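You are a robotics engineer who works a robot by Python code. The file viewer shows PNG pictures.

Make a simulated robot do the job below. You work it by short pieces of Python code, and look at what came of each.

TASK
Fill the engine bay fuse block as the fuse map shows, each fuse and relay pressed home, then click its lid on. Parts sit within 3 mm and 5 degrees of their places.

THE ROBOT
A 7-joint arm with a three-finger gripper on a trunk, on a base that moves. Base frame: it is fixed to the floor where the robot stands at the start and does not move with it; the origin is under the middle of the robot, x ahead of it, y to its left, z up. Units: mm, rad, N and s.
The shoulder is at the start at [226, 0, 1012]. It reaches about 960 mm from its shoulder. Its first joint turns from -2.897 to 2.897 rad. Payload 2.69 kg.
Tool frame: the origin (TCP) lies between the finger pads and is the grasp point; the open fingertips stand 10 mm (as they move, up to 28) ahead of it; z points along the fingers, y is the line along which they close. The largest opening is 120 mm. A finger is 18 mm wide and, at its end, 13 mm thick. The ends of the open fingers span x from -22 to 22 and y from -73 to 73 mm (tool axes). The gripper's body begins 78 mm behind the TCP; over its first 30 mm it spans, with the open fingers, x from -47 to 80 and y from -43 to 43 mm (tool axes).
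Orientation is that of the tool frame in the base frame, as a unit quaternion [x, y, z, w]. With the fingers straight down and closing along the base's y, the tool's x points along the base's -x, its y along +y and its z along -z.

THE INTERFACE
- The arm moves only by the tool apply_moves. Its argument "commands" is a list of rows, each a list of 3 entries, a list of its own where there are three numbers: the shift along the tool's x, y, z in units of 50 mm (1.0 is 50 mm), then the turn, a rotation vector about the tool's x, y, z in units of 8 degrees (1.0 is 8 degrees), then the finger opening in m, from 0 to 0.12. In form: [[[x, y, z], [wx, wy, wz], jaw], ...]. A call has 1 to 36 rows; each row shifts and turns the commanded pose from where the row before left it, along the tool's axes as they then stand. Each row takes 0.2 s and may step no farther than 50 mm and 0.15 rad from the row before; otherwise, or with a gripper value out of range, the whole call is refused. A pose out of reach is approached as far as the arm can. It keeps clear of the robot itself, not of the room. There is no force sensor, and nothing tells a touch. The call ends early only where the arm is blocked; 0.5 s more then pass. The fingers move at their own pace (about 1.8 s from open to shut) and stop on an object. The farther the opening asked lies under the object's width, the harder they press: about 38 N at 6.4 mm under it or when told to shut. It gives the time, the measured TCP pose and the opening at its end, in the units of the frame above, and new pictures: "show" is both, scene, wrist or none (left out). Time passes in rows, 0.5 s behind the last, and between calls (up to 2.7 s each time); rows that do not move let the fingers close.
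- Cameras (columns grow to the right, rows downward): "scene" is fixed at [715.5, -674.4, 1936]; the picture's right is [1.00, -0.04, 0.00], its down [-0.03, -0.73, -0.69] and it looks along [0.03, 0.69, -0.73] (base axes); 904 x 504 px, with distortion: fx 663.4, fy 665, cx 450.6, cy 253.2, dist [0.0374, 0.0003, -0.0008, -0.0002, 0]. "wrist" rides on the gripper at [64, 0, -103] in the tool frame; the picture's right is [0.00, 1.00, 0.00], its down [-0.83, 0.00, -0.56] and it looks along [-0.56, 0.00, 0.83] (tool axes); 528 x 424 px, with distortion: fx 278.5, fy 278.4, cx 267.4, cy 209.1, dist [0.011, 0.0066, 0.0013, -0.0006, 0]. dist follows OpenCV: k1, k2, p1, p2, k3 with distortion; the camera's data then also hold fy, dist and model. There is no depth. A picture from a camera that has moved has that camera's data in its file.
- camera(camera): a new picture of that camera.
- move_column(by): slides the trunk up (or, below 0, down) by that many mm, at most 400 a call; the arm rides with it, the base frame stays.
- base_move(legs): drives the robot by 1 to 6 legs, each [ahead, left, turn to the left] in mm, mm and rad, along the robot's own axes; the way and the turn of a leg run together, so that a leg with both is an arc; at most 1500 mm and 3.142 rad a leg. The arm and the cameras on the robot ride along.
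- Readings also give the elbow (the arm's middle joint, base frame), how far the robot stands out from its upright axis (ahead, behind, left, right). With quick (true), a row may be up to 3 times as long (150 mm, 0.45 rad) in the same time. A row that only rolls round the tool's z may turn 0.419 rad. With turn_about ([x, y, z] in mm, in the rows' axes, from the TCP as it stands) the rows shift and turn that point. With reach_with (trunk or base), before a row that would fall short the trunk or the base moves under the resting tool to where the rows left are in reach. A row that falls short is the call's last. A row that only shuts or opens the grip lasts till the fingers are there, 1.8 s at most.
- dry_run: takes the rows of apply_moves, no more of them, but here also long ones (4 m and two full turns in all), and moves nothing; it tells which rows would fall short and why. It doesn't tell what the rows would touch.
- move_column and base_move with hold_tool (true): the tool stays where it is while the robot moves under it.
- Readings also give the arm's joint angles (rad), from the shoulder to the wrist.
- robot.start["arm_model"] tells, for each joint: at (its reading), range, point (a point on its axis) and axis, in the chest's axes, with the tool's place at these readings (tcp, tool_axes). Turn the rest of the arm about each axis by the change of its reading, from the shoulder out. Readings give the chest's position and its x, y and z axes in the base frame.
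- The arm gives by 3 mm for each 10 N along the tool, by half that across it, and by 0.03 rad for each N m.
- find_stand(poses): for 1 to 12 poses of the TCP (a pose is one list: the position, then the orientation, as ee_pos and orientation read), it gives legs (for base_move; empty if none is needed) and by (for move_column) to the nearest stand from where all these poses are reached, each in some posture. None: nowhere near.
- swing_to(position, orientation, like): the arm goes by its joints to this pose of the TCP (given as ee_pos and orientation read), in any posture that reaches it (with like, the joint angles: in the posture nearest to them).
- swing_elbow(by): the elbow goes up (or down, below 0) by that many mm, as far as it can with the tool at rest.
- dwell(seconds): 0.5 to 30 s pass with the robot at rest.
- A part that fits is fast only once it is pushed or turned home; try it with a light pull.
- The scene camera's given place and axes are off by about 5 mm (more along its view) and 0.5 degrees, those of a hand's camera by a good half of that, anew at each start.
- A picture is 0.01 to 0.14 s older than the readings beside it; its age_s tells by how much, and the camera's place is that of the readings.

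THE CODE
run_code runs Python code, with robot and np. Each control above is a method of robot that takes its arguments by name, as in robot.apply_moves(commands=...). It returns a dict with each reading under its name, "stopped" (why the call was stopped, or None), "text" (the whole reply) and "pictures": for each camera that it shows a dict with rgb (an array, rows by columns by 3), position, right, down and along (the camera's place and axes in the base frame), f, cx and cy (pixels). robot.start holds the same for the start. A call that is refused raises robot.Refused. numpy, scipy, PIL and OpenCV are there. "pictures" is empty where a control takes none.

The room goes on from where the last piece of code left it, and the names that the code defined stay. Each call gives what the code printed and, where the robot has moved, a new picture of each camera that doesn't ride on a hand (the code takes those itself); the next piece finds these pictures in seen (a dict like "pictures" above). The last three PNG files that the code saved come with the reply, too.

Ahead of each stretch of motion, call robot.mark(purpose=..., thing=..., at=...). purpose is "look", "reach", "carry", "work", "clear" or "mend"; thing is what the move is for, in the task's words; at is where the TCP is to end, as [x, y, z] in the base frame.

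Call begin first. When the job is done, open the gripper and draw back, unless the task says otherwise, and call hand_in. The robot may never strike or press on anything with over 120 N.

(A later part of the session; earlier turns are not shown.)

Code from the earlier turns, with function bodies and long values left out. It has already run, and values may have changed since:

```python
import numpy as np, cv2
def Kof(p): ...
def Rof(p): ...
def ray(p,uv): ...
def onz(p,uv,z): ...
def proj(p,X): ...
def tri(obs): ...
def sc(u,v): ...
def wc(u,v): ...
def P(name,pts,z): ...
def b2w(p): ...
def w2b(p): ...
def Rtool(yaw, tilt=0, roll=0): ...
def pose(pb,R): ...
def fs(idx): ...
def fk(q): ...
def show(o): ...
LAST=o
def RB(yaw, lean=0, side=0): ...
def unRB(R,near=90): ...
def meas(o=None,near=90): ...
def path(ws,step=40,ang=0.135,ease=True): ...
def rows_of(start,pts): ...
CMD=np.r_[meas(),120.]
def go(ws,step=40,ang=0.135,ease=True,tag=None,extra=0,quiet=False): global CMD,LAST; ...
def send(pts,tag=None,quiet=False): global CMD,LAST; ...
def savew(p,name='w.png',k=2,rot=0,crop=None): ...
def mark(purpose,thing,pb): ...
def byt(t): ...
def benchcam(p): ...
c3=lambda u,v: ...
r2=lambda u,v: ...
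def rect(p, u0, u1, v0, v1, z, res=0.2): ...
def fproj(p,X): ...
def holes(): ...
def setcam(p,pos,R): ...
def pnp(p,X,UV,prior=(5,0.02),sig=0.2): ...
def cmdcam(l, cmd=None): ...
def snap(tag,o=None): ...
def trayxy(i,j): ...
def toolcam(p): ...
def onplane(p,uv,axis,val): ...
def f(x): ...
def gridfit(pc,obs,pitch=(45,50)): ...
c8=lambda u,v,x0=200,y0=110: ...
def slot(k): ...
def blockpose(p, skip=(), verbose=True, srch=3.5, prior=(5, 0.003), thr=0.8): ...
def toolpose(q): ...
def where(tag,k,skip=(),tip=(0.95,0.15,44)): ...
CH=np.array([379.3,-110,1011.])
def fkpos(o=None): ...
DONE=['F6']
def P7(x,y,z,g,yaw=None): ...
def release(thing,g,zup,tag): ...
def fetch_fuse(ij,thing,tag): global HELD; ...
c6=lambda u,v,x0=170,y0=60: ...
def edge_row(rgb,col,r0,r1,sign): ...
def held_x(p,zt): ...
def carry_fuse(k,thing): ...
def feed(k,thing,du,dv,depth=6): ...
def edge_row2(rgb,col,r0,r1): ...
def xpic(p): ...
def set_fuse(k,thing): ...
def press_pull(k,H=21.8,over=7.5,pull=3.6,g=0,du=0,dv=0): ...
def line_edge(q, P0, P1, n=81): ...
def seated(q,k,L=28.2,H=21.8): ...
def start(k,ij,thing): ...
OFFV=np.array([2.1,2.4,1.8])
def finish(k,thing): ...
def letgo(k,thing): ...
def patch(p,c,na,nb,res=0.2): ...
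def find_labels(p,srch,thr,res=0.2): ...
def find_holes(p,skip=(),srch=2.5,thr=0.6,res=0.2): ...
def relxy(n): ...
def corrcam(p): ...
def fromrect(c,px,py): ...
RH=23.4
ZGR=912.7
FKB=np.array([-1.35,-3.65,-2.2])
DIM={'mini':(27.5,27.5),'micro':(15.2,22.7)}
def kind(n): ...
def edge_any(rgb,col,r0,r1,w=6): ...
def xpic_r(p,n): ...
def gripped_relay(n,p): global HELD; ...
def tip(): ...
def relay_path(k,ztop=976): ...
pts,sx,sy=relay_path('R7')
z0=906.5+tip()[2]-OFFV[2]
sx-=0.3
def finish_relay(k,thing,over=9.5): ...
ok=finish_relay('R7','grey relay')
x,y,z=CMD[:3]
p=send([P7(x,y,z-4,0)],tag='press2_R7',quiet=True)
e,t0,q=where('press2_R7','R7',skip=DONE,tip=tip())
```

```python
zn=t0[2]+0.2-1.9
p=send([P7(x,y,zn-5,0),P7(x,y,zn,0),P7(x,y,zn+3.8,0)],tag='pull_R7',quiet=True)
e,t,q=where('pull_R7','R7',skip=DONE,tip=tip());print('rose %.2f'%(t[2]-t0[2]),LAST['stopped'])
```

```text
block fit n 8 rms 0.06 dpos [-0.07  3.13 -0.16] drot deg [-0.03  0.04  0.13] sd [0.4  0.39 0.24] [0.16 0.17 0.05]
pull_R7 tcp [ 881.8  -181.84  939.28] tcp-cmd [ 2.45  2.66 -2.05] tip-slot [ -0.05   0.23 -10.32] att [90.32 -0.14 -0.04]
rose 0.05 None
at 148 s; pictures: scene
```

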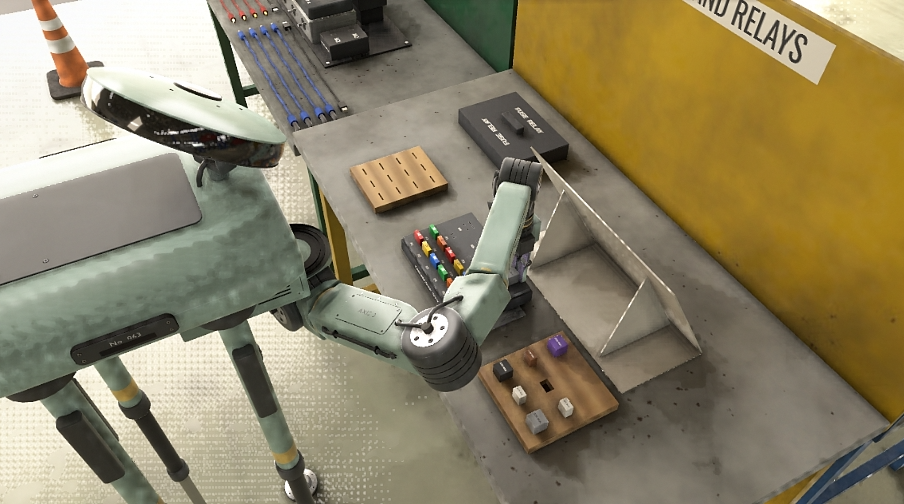

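```python
RH=24.6;PIN=11.4;YAW=89.95
def letgo_relay(k,thing):
    n=HELD['n'];DONE.append(k)
    p=release(thing,DIM[kind(n)][0]+9,CMD[2]+29,'rel_'+k)
    e,t,q=where('rel_'+k,k,skip=DONE);seated(q,k,DIM[kind(n)][1],RH);savew(p,'w_rel.png',k=3,crop=(90,20,450,330))
    return True
def fetch_relay(n,k,thing):
    x,y=relxy(n)-OFFV[:2];g=DIM[kind(n)][0]+14
    x0,y0,z0=CMD[:3]
    mark('reach',thing,(x,y,ZGR))
    ws=[CMD,P7(x0+(x-x0)*0.1,y0-40,z0+4,g)]
    if y0>-150: ws.append(P7(x0+(x-x0)*(y0+215)/(y0-y)*0.9,-215,z0+3,g))
    ws+=[P7(x-(x-x0)*0.1,y+40,962,g),P7(x,y+3,947,g),P7(x,y,934,g)]
    a=path(ws,step=44,ease=False)
    p=send(np.r_[a,[P7(x,y,919,g),P7(x,y,ZGR,g),P7(x,y,ZGR,0)]],tag='grip_'+k,quiet=True)
    gripped_relay(n,p);xp=xpic_r(p,n);savew(p,'w_grip.png',k=3,crop=(90,20,450,330))
    if abs(LAST['grip_width']-DIM[kind(n)][0]-0.3)>1.5 or LAST['stopped'] or abs(np.median(np.r_[xp,HELD['x']])-HELD['x'])>1.5: print('ODD GRIP');return False
    HELD['x']=np.median(np.r_[xp,HELD['x']])
    return True
def set_relay(k,thing,ztop=976):
    pts,sx,sy=relay_path(k,ztop);z0=906.5+tip()[2]-OFFV[2]
    pts=np.r_[pts,[P7(sx,sy,z0+8,0),P7(sx,sy,z0+3,0),P7(sx,sy,z0-1,0),P7(sx,sy,z0-5.5,0)]]
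    mark('carry',thing,(sx,sy,z0-5))
    p=send(pts,tag='in_'+k,quiet=True);print(xpic_r(p,HELD['n']),LAST['stopped'],LAST['grip_width'])
    e,t,q=where('in_'+k,k,skip=DONE,tip=tip());savew(p,'w_in.png',k=3,crop=(90,20,450,330))
    return e[2]<-2.6 and abs(e[0])<0.8 and abs(e[1])<1.0 and not LAST['stopped']
ok=letgo_relay('R7','grey relay') and fetch_relay('whiteA','R3','white relay') and set_relay('R3','white relay',ztop=984);print(ok)
```

```text
block fit n 8 rms 0.08 dpos [1.19 2.08 0.23] drot deg [-0.01  0.02  0.02] sd [0.49 0.49 0.3 ] [0.17 0.17 0.06]
rel_R7 tcp [ 881.84 -182.83  971.55] tcp-cmd [2.49 1.67 1.22] tip-slot [ 0.25  0.77 21.05] att [90.32 -0.18  0.06]
R7 near foot 13.38 far top -14.06 (home: +-13.8)
gripped 15.7 None true-cmd [1.93 2.42 2.14] du 0.17 zt 8.84 x -0.02 x by picture [-0.44  0.2 ]
[-0.41  0.21] None 15.7
 block fit n 8 rms 0.06 dpos [1.11 2.53 0.05] drot deg [-0.12  0.08 -0.  ] sd [0.45 0.43 0.14] [0.17 0.16 0.04]
in_R3 tcp [ 838.16 -171.56  946.47] tcp-cmd [2.51 2.42 2.43] tip-slot [ 0.09 -0.   -4.87] att [90.28 -0.42 -0.03]
True
at 156 s; pictures: scene, w_rel.png, w_grip.png, w_in.png
```

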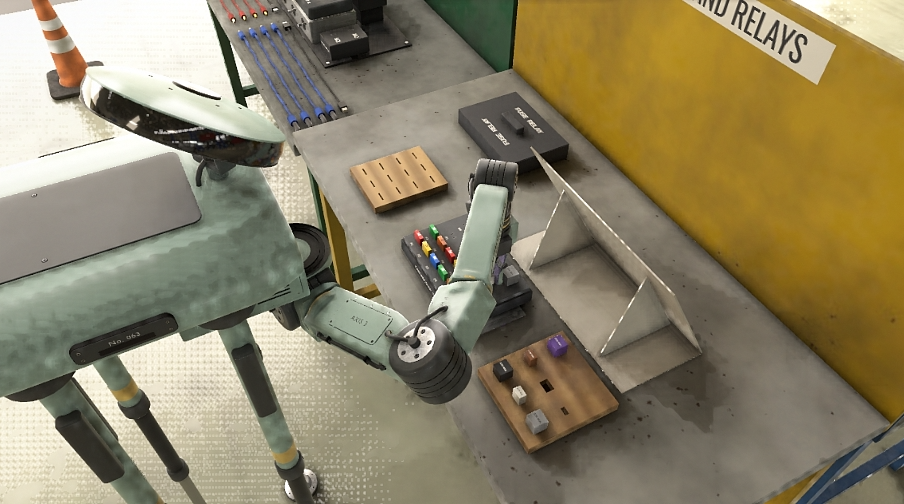

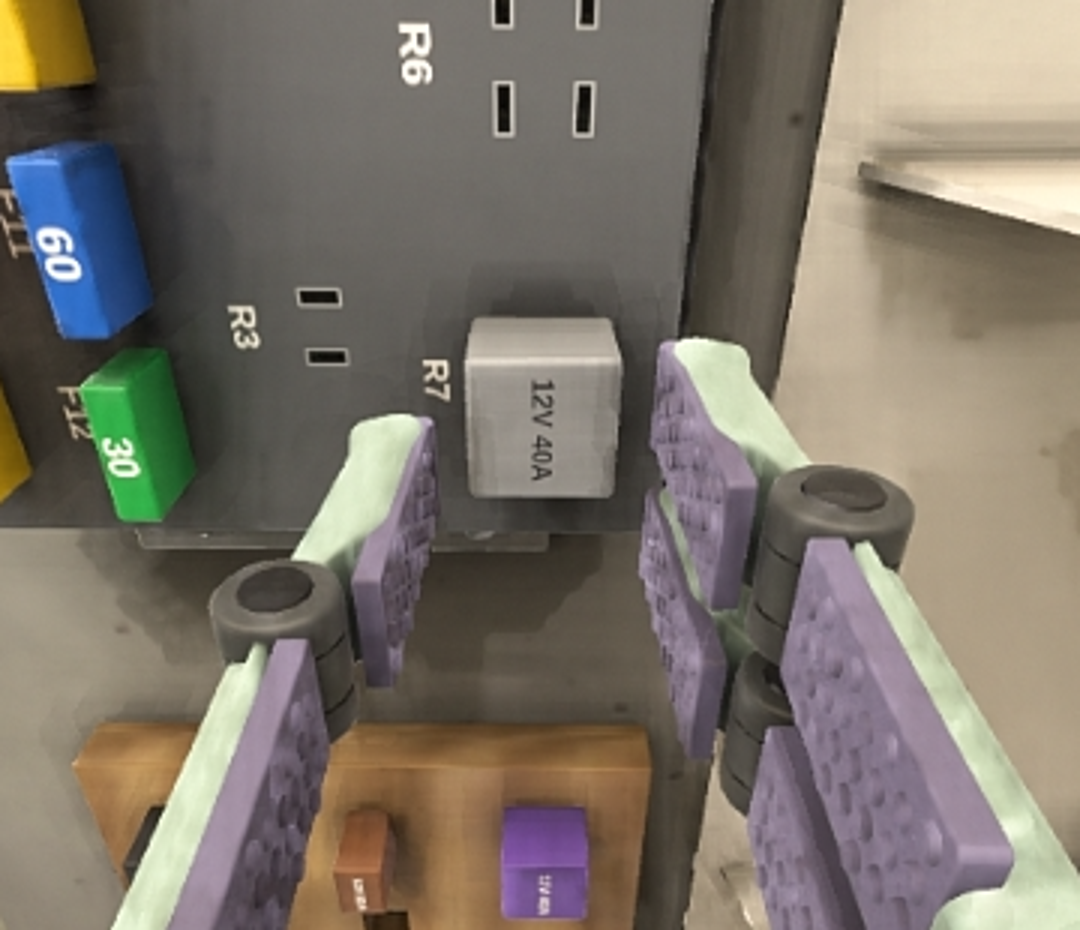

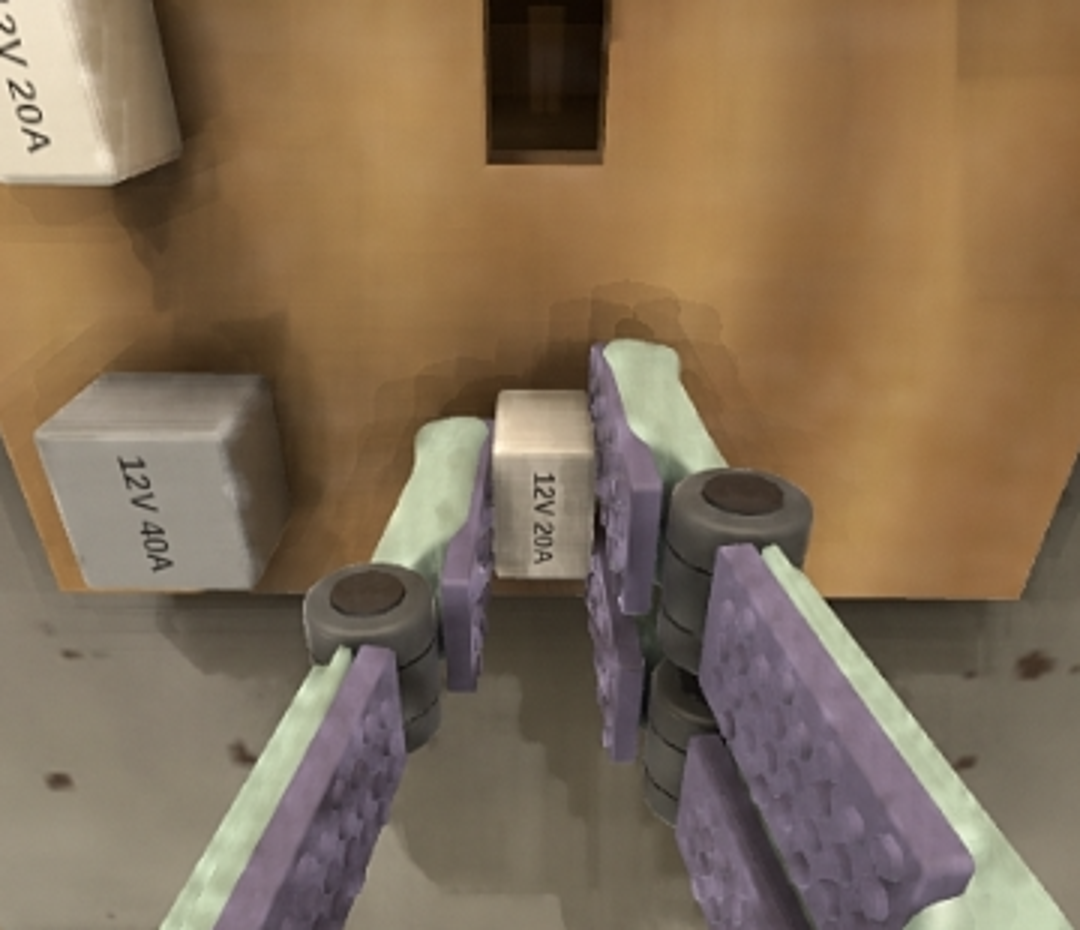

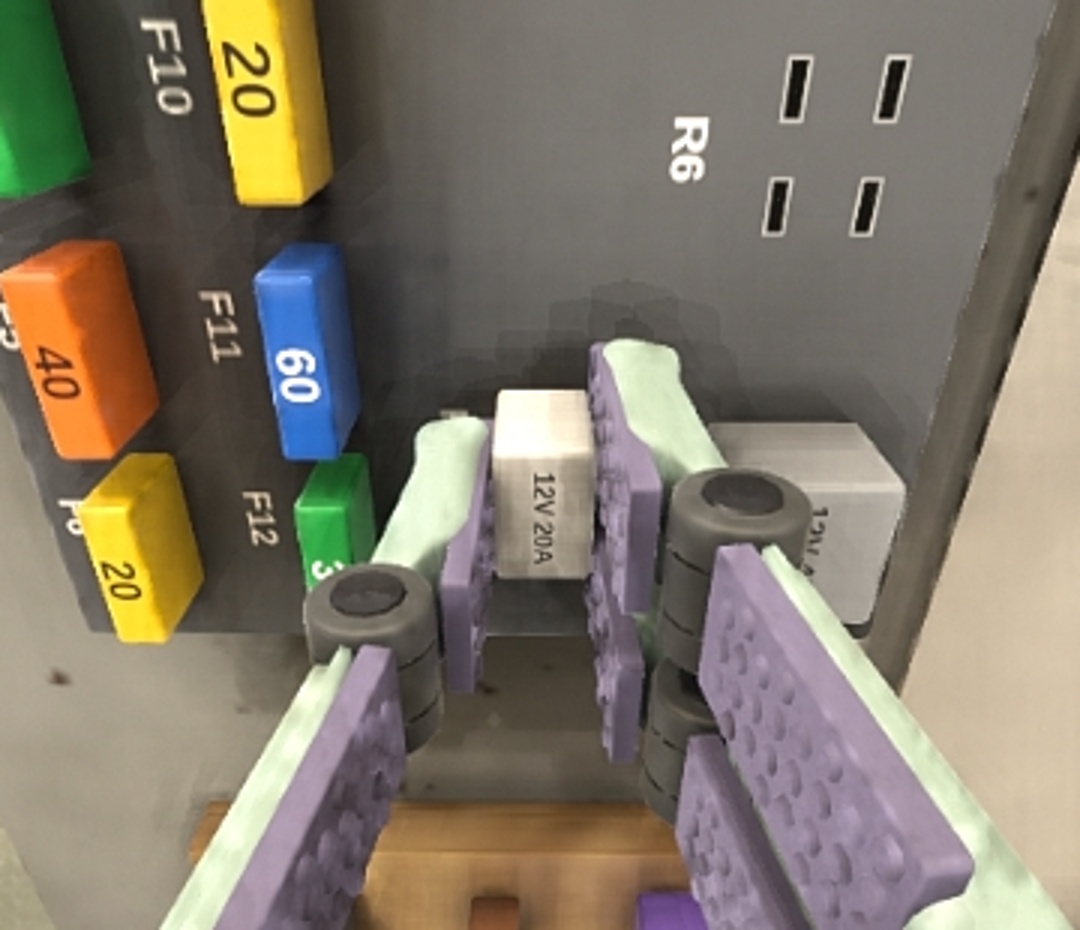

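```python
YAW=89.85
def relay_path(k,ztop=976):
    x,y,z=CMD[:3]
    sx,sy=(slot(k)-OFFV)[:2]-(-0.15,HELD['x'])
    ws=[P7(x,y,936,0),P7(x,y+3,958,0),P7(x+(sx-x)*0.2,y+42,978,0)]
    if sy>-160: ws.append(P7(x+(sx-x)*0.8,-225,ztop-1,0))
    ws+=[P7(sx-(sx-x)*0.04,sy-30,ztop,0),P7(sx,sy-1.5,ztop-9,0),P7(sx,sy,964,0)]
    a=path(ws,step=44,ease=False)
    return np.r_[[P7(x,y,921,0),P7(x,y,936,0)],a],sx,sy
ok=finish_relay('R3','white relay') and letgo_relay('R3','white relay') and fetch_relay('purple','R6','purple relay') and set_relay('R6','purple relay',ztop=988);print(ok)
```

```text
block fit n 8 rms 0.08 dpos [-0.2   1.94 -0.47] drot deg [-0.14  0.32  0.22] sd [0.62 0.43 0.13] [0.18 0.23 0.05]
press_R3 tcp [ 837.77 -171.45  939.52] tcp-cmd [ 2.12  2.52 10.98] tip-slot [  0.11  -0.   -11.82] att [90.16  0.11 -0.16]
R3 near foot 11.16 far top -10.85 (home: +-11.3)
[-0.41  0.23] None
 block fit n 8 rms 0.06 dpos [ 0.57  1.11 -0.47] drot deg [-0.14  0.13  0.12] sd [0.47 0.41 0.13] [0.17 0.17 0.04]
pull_R3 tcp [ 837.97 -171.44  939.51] tcp-cmd [ 2.32  2.54 -1.81] tip-slot [  0.1    0.01 -11.82] att [89.81 -0.15 -0.17]
R3 over seat -0.42, rose by -0.01 under pull
 block fit n 10 rms 0.08 dpos [ 0.11  2.94 -0.63] drot deg [-0.1   0.05  0.09] sd [0.46 0.51 0.18] [0.17 0.15 0.04]
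rel_R3 tcp [ 837.84 -171.62  971.36] tcp-cmd [2.19 2.36 1.04] tip-slot [ 0.4   0.8  20.86] att [89.81  0.01 -0.17]
R3 near foot 11.47 far top -10.79 (home: +-11.3)
gripped 28.1 None true-cmd [1.27 3.11 1.8 ] du 0.83 zt 8.50 x -0.71 x by picture [-1.24 -1.37]
[-1.28 -1.27] None 28.1
 block fit n 8 rms 0.06 dpos [ 1.12  1.48 -0.41] drot deg [-0.01  0.02  0.12] sd [0.41 0.42 0.24] [0.17 0.16 0.06]
in_R6 tcp [ 881.91 -123.4   947.25] tcp-cmd [2.26 2.36 3.55] tip-slot [-0.12 -0.02 -3.75] att [89.91 -0.37  0.03]
True
at 164 s; pictures: scene, w_rel.png, w_grip.png, w_in.png
```

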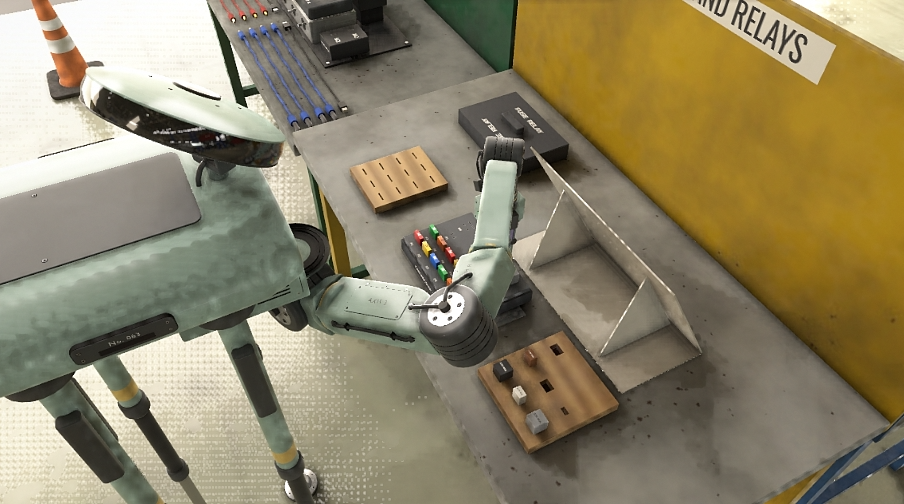

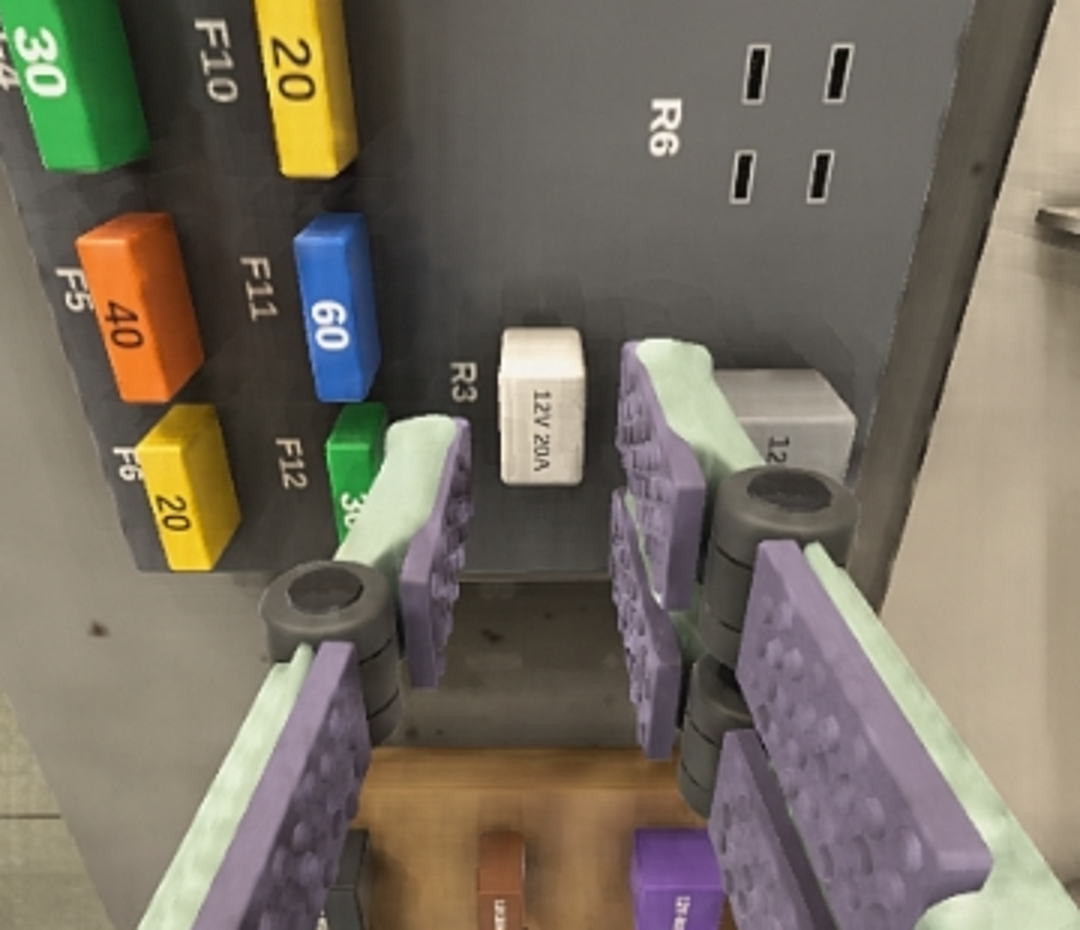

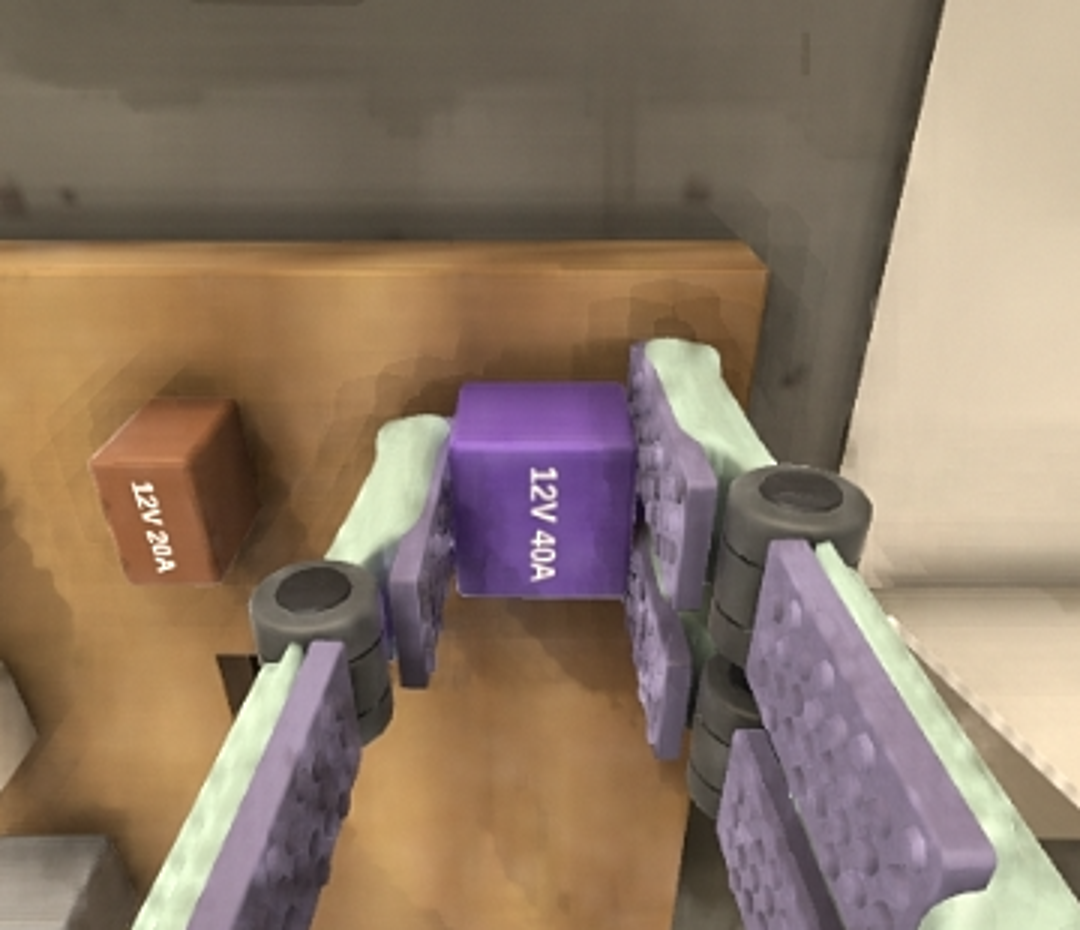

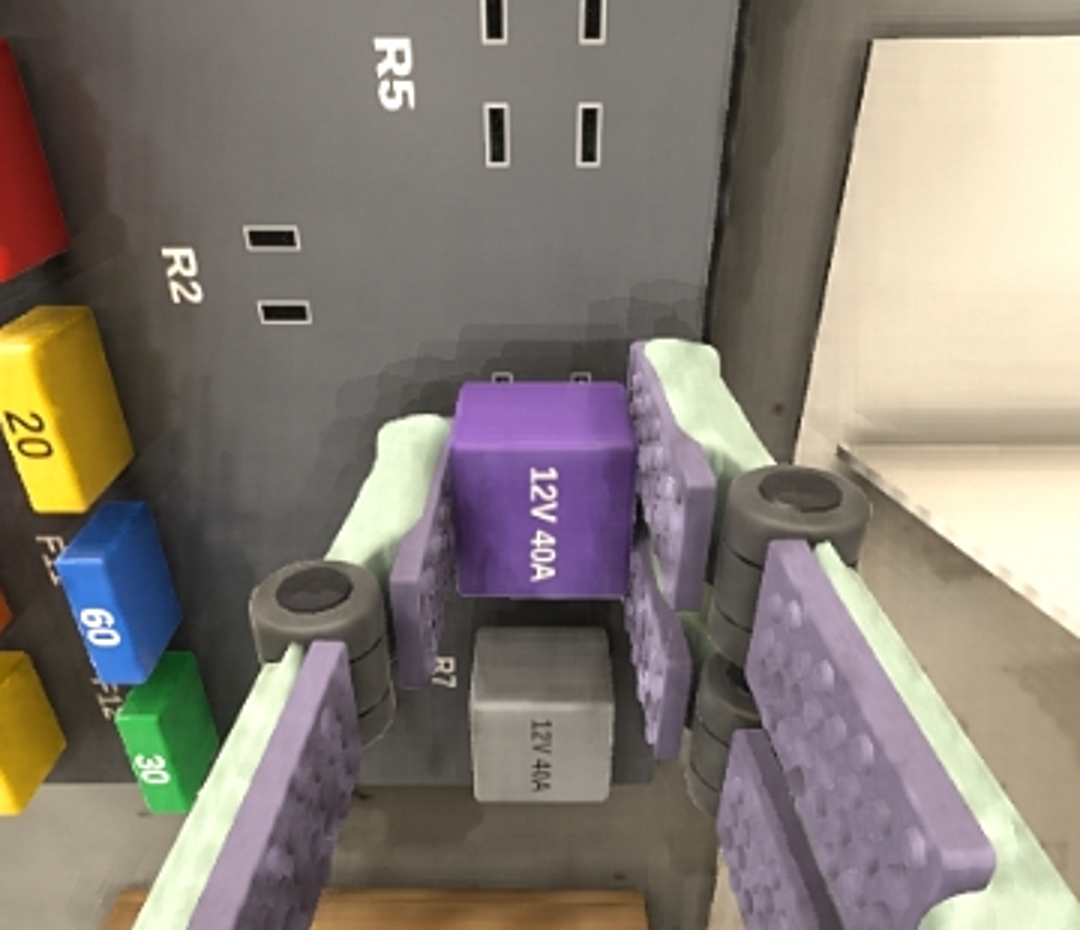

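```python
ok=(finish_relay('R6','purple relay') and letgo_relay('R6','purple relay') and fetch_relay('brown','R2','brown relay') and set_relay('R2','brown relay',ztop=988)
    and finish_relay('R2','brown relay') and letgo_relay('R2','brown relay') and fetch_relay('black','R5','black relay') and set_relay('R5','black relay',ztop=988));print(ok)
```

```text
block fit n 8 rms 0.05 dpos [-0.96  1.8  -0.07] drot deg [-0.02  0.03 -0.01] sd [0.39 0.4  0.23] [0.17 0.16 0.06]
press_R6 tcp [ 881.71 -123.2   939.26] tcp-cmd [ 2.06  2.57 11.06] tip-slot [ -0.08   0.14 -11.74] att [89.99 -0.05 -0.03]
R6 near foot 14.12 far top -13.50 (home: +-13.8)
[-1.21 -1.26] None
 block fit n 8 rms 0.04 dpos [ 0.68  1.84 -1.14] drot deg [-0.01  0.02  0.07] sd [0.38 0.39 0.23] [0.17 0.16 0.06]
pull_R6 tcp [ 881.88 -123.14  939.3 ] tcp-cmd [ 2.23  2.62 -1.76] tip-slot [ -0.14   0.12 -11.7 ] att [89.98 -0.35 -0.13]
R6 over seat -0.34, rose by 0.04 under pull
 block fit n 8 rms 0.04 dpos [ 0.38  2.52 -0.5 ] drot deg [-0.    0.01 -0.02] sd [0.49 0.49 0.29] [0.17 0.17 0.07]
rel_R6 tcp [ 882.54 -123.33  971.25] tcp-cmd [2.89 2.43 1.19] tip-slot [ 1.2   2.05 20.75] att [89.95  0.14 -0.22]
R6 near foot 14.06 far top -13.38 (home: +-13.8)
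gripped 15.4 None true-cmd [2.24 2.49 0.08] du -0.14 zt 6.78 x -0.09 x by picture [-0.62 -0.15]
[-0.37 -0.11] None 15.4
 block fit n 9 rms 0.06 dpos [0.28 0.92 0.2 ] drot deg [-0.1   0.13  0.07] sd [0.49 0.26 0.14] [0.1  0.17 0.05]
in_R2 tcp [837.86 -95.51 945.23] tcp-cmd [2.21 2.34 3.26] tip-slot [ 0.14 -0.07 -4.04] att [90.    0.04 -0.02]
 block fit n 9 rms 0.05 dpos [0.6  1.84 0.69] drot deg [-0.18  0.16  0.09] sd [0.48 0.24 0.13] [0.1  0.18 0.05]
press_R2 tcp [837.7 -95.5 937. ] tcp-cmd [ 2.05  2.35 10.52] tip-slot [  0.15  -0.05 -12.28] att [89.93  0.26  0.  ]
R2 near foot 11.16 far top -10.91 (home: +-11.3)
[-0.61 -0.18] None
 block fit n 9 rms 0.06 dpos [0.46 2.04 0.41] drot deg [-0.05  0.09  0.05] sd [0.41 0.22 0.13] [0.09 0.15 0.05]
pull_R2 tcp [837.87 -95.44 937.04] tcp-cmd [ 2.22  2.42 -1.76] tip-slot [  0.11  -0.07 -12.24] att [89.92 -0.02 -0.11]
R2 over seat -0.88, rose by 0.04 under pull
 block fit n 11 rms 0.07 dpos [-0.05  1.15 -1.2 ] drot deg [-0.14  0.07 -0.01] sd [0.4  0.37 0.18] [0.13 0.13 0.04]
rel_R2 tcp [838.58 -95.77 968.83] tcp-cmd [2.93 2.08 1.03] tip-slot [ 1.14  0.69 18.33] att [89.93  0.02 -0.12]
R2 near foot 11.10 far top -10.79 (home: +-11.3)
gripped 27.9 None true-cmd [ 0.48  2.28 -0.27] du 1.62 zt 6.43 x 0.12 x by picture [-0.22  1.15]
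[0.28 0.59] None 27.9
 block fit n 10 rms 0.10 dpos [-0.68  2.2  -0.05] drot deg [-0.17  0.01  0.07] sd [0.42 0.24 0.25] [0.09 0.16 0.05]
in_R5 tcp [883.08 -66.51 950.27] tcp-cmd [3.43 2.62 8.64] tip-slot [1.46 0.14 1.34] att [89.91  0.18 -0.11]
False
at 182 s; pictures: scene, w_rel.png, w_grip.png, w_in.png
```

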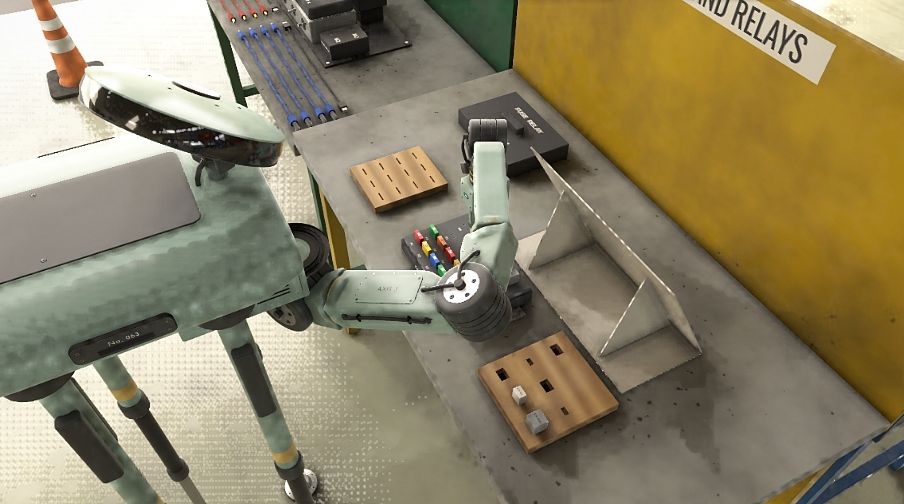

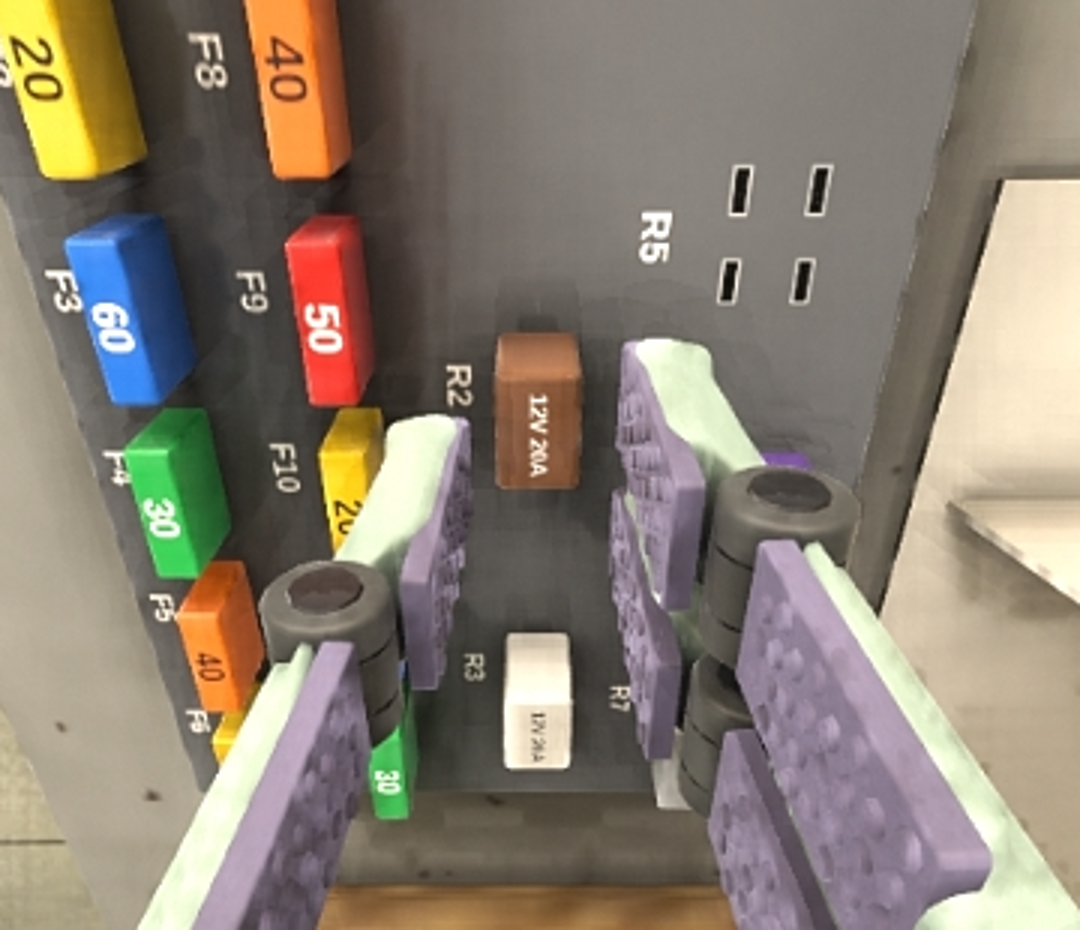

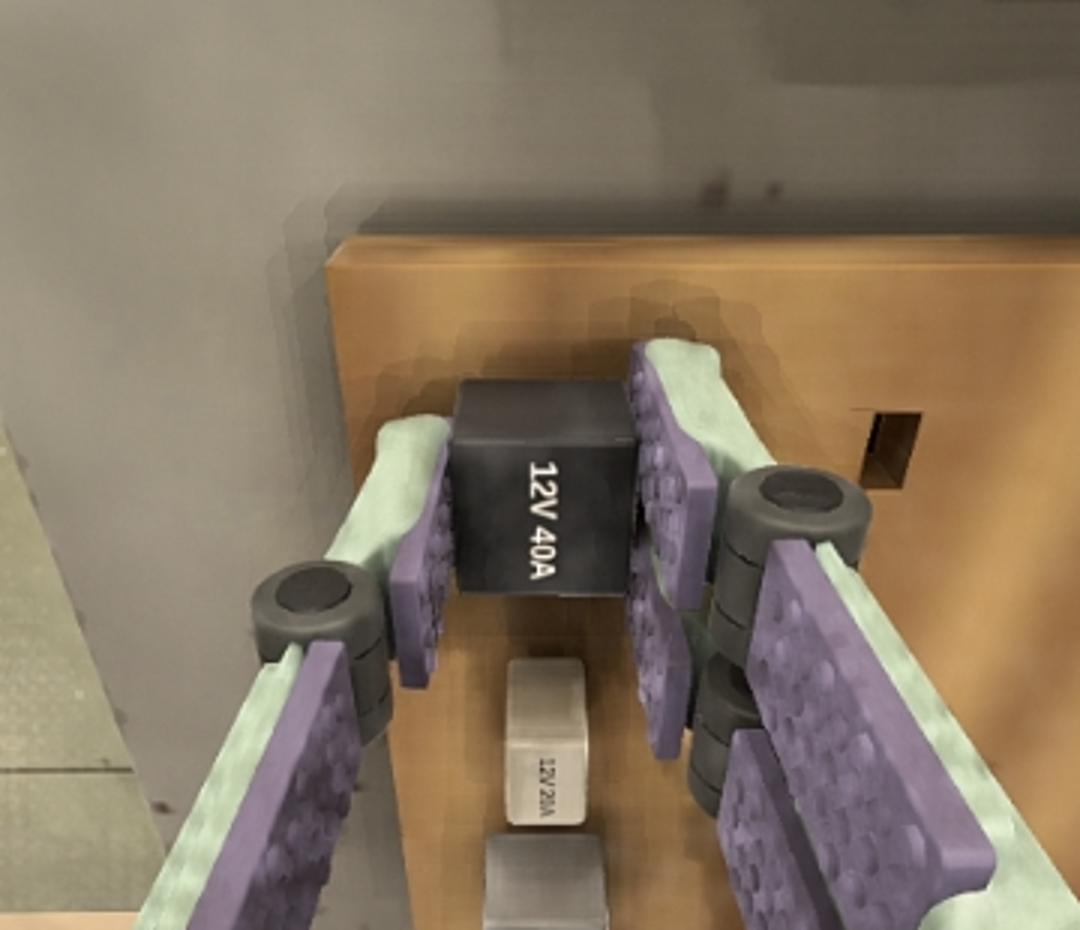

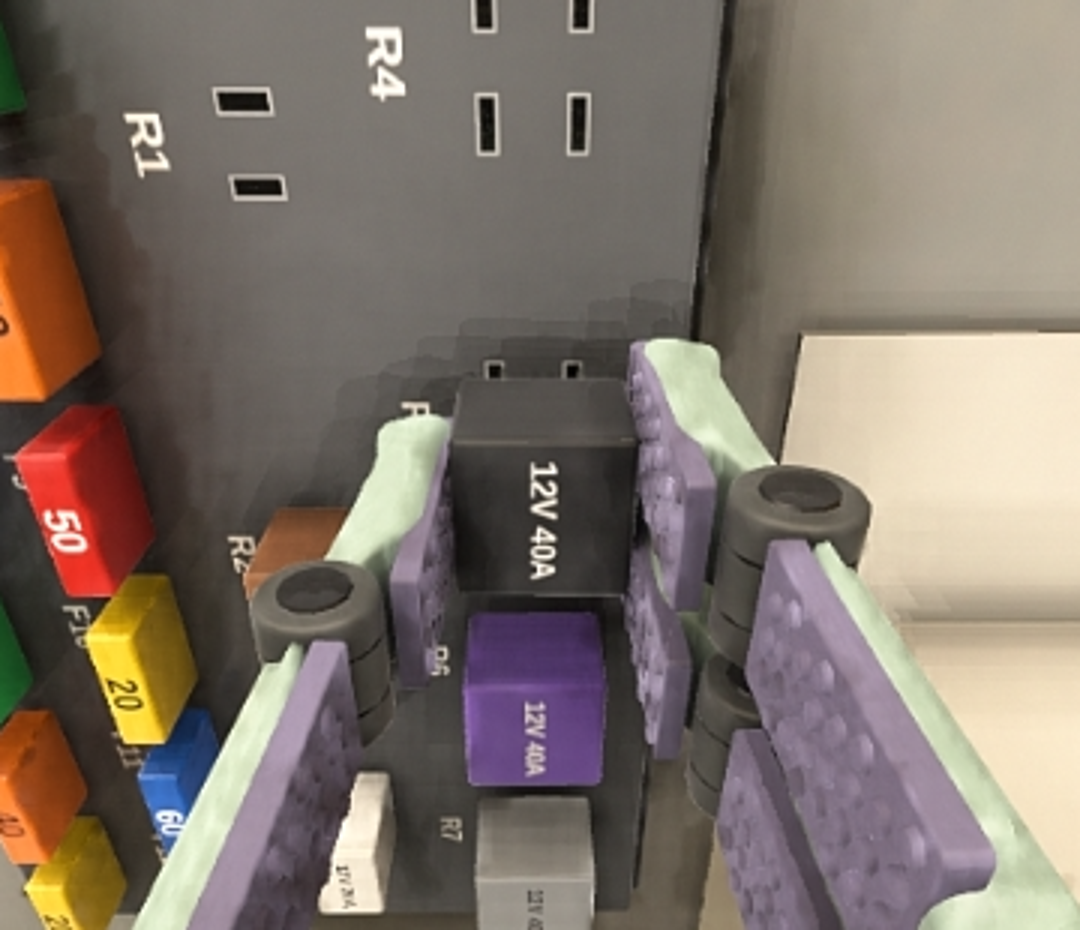

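```python
x,y,z=CMD[:3];HELD['zt']+=0.7
mark('mend','black relay',(x-0.9,y,z))
p=send([P7(x,y,949,0),P7(x-0.9,y-0.15,950,0),P7(x-0.9,y-0.15,946.5,0),P7(x-0.9,y-0.15,943,0)],tag='in_R5',quiet=True)
print(xpic_r(p,'black'),LAST['stopped']);e,t,q=where('in_R5','R5',skip=DONE,tip=tip());savew(p,'w_in.png',k=3,crop=(90,20,450,330))
```

```text
[0.03 0.1 ] None
 block fit n 10 rms 0.09 dpos [0.3  2.34 0.77] drot deg [-0.18 -0.01  0.  ] sd [0.41 0.22 0.23] [0.09 0.16 0.05]
in_R5 tcp [881.61 -66.6  945.63] tcp-cmd [2.86 2.67 2.63] tip-slot [-0.16  0.08 -4.  ] att [89.98 -0.03 -0.06]
at 183 s; pictures: scene, w_in.png
```

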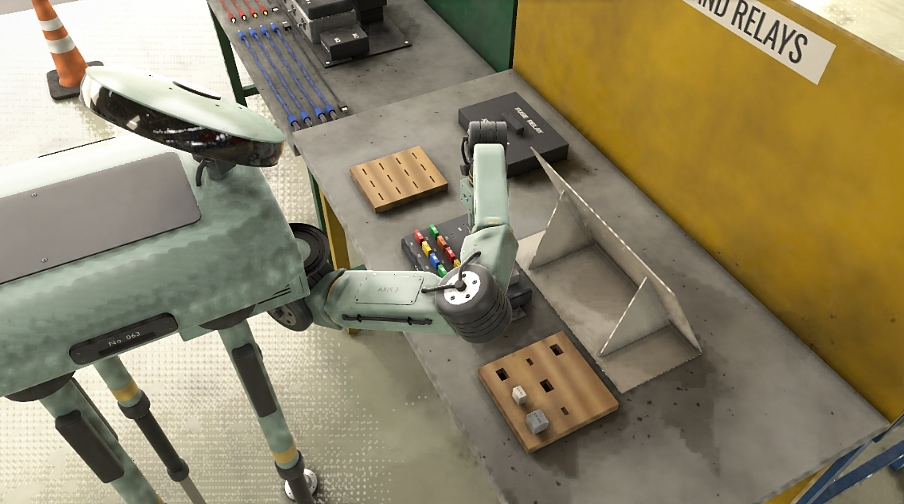

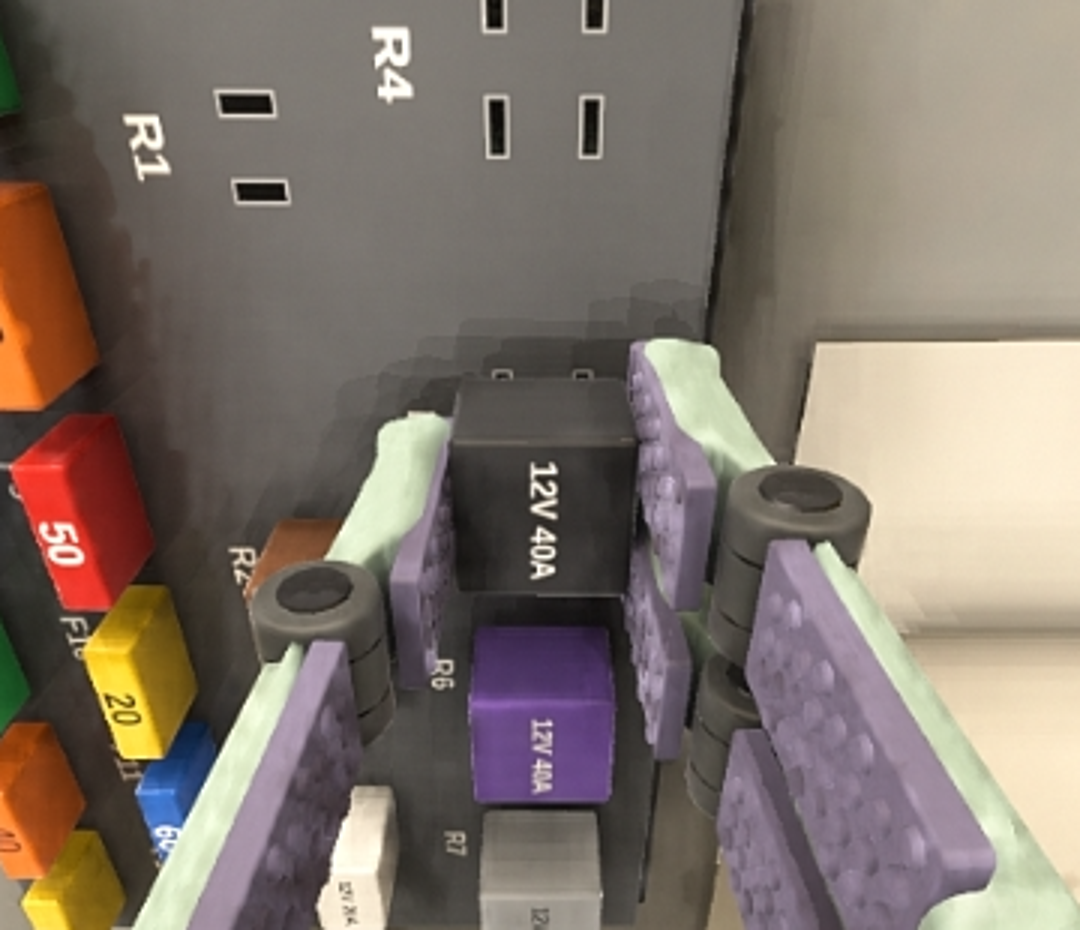

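```python
OFFV=np.array([2.3,2.45,1.8])
def where(tag,k,skip=(),tip=(0.95,0.15,44)):
    l=byt(tag);c=corrcam(l['p'])
    # seed: mean of the picture's pose and the joint model
    tfk=fk(np.array(l['q']))[0]+CH-FKB;c=setcam(c,c['position']+(tfk-toolpose(c)[0])/2,Rof(c));q=c;n=0
    for it,sr in enumerate((3.5,1.5,1.0)):
        h=find_holes(q,tuple(skip)+(k,),sr,thr=0.8 if it else 0.7);n=len(h)
        if n==0: q=c;break
        q,x,e,sd=pnp(c,np.array([a[1] for a in h]),np.array([a[2] for a in h]),(1.5,0.002))
    t,Rt=toolpose(q);e=t+Rt@np.array(tip)-slot(k)
    print(tag,'n',n,'tcp',t,'tcp-cmd',t-l['cmd'][:3],'tip-slot',e,'att',np.round(unRB(Rt),2),'fk-tcp',tfk-t);return e,t,q
ok=(finish_relay('R5','black relay') and letgo_relay('R5','black relay') and fetch_relay('whiteB','R1','white relay') and set_relay('R1','white relay',ztop=988));print(ok)
```

```text
press_R5 n 10 tcp [881.66 -66.59 938.15] tcp-cmd [ 2.91  2.68 11.31] tip-slot [ -0.18   0.13 -11.49] att [90.   -0.12 -0.01] fk-tcp [ 1.51 -1.18 -2.14]
R5 near foot 13.25 far top -13.62 (home: +-13.8)
[-0.54  0.17] None
pull_R5 n 10 tcp [881.77 -66.56 938.14] tcp-cmd [ 3.02  2.72 -1.81] tip-slot [ -0.19   0.13 -11.49] att [90.   -0.27 -0.05] fk-tcp [ 0.37 -0.69  0.62]
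R5 over seat -0.09, rose by -0.01 under pull
rel_R5 n 11 tcp [881.06 -64.89 969.65] tcp-cmd [2.31 4.38 0.71] tip-slot [-0.59  2.61 19.15] att [90.02 -0.27 -0.06] fk-tcp [ 0.65 -0.48 -0.29]
R5 near foot 12.06 far top -13.81 (home: +-13.8)
gripped 15.3 None true-cmd [2.76 1.68 1.33] du -0.46 zt 8.03 x 0.77 x by picture [-0.11  0.57]
[-0.09  0.5 ] None 15.3
in_R1 n 11 tcp [837.82 -19.98 946.09] tcp-cmd [2.37 2.64 2.85] tip-slot [-0.09  0.17 -4.45] att [89.99 -0.21 -0.02] fk-tcp [ 1.06 -0.32 -1.05]
True
at 193 s; pictures: scene, w_rel.png, w_grip.png, w_in.png
```

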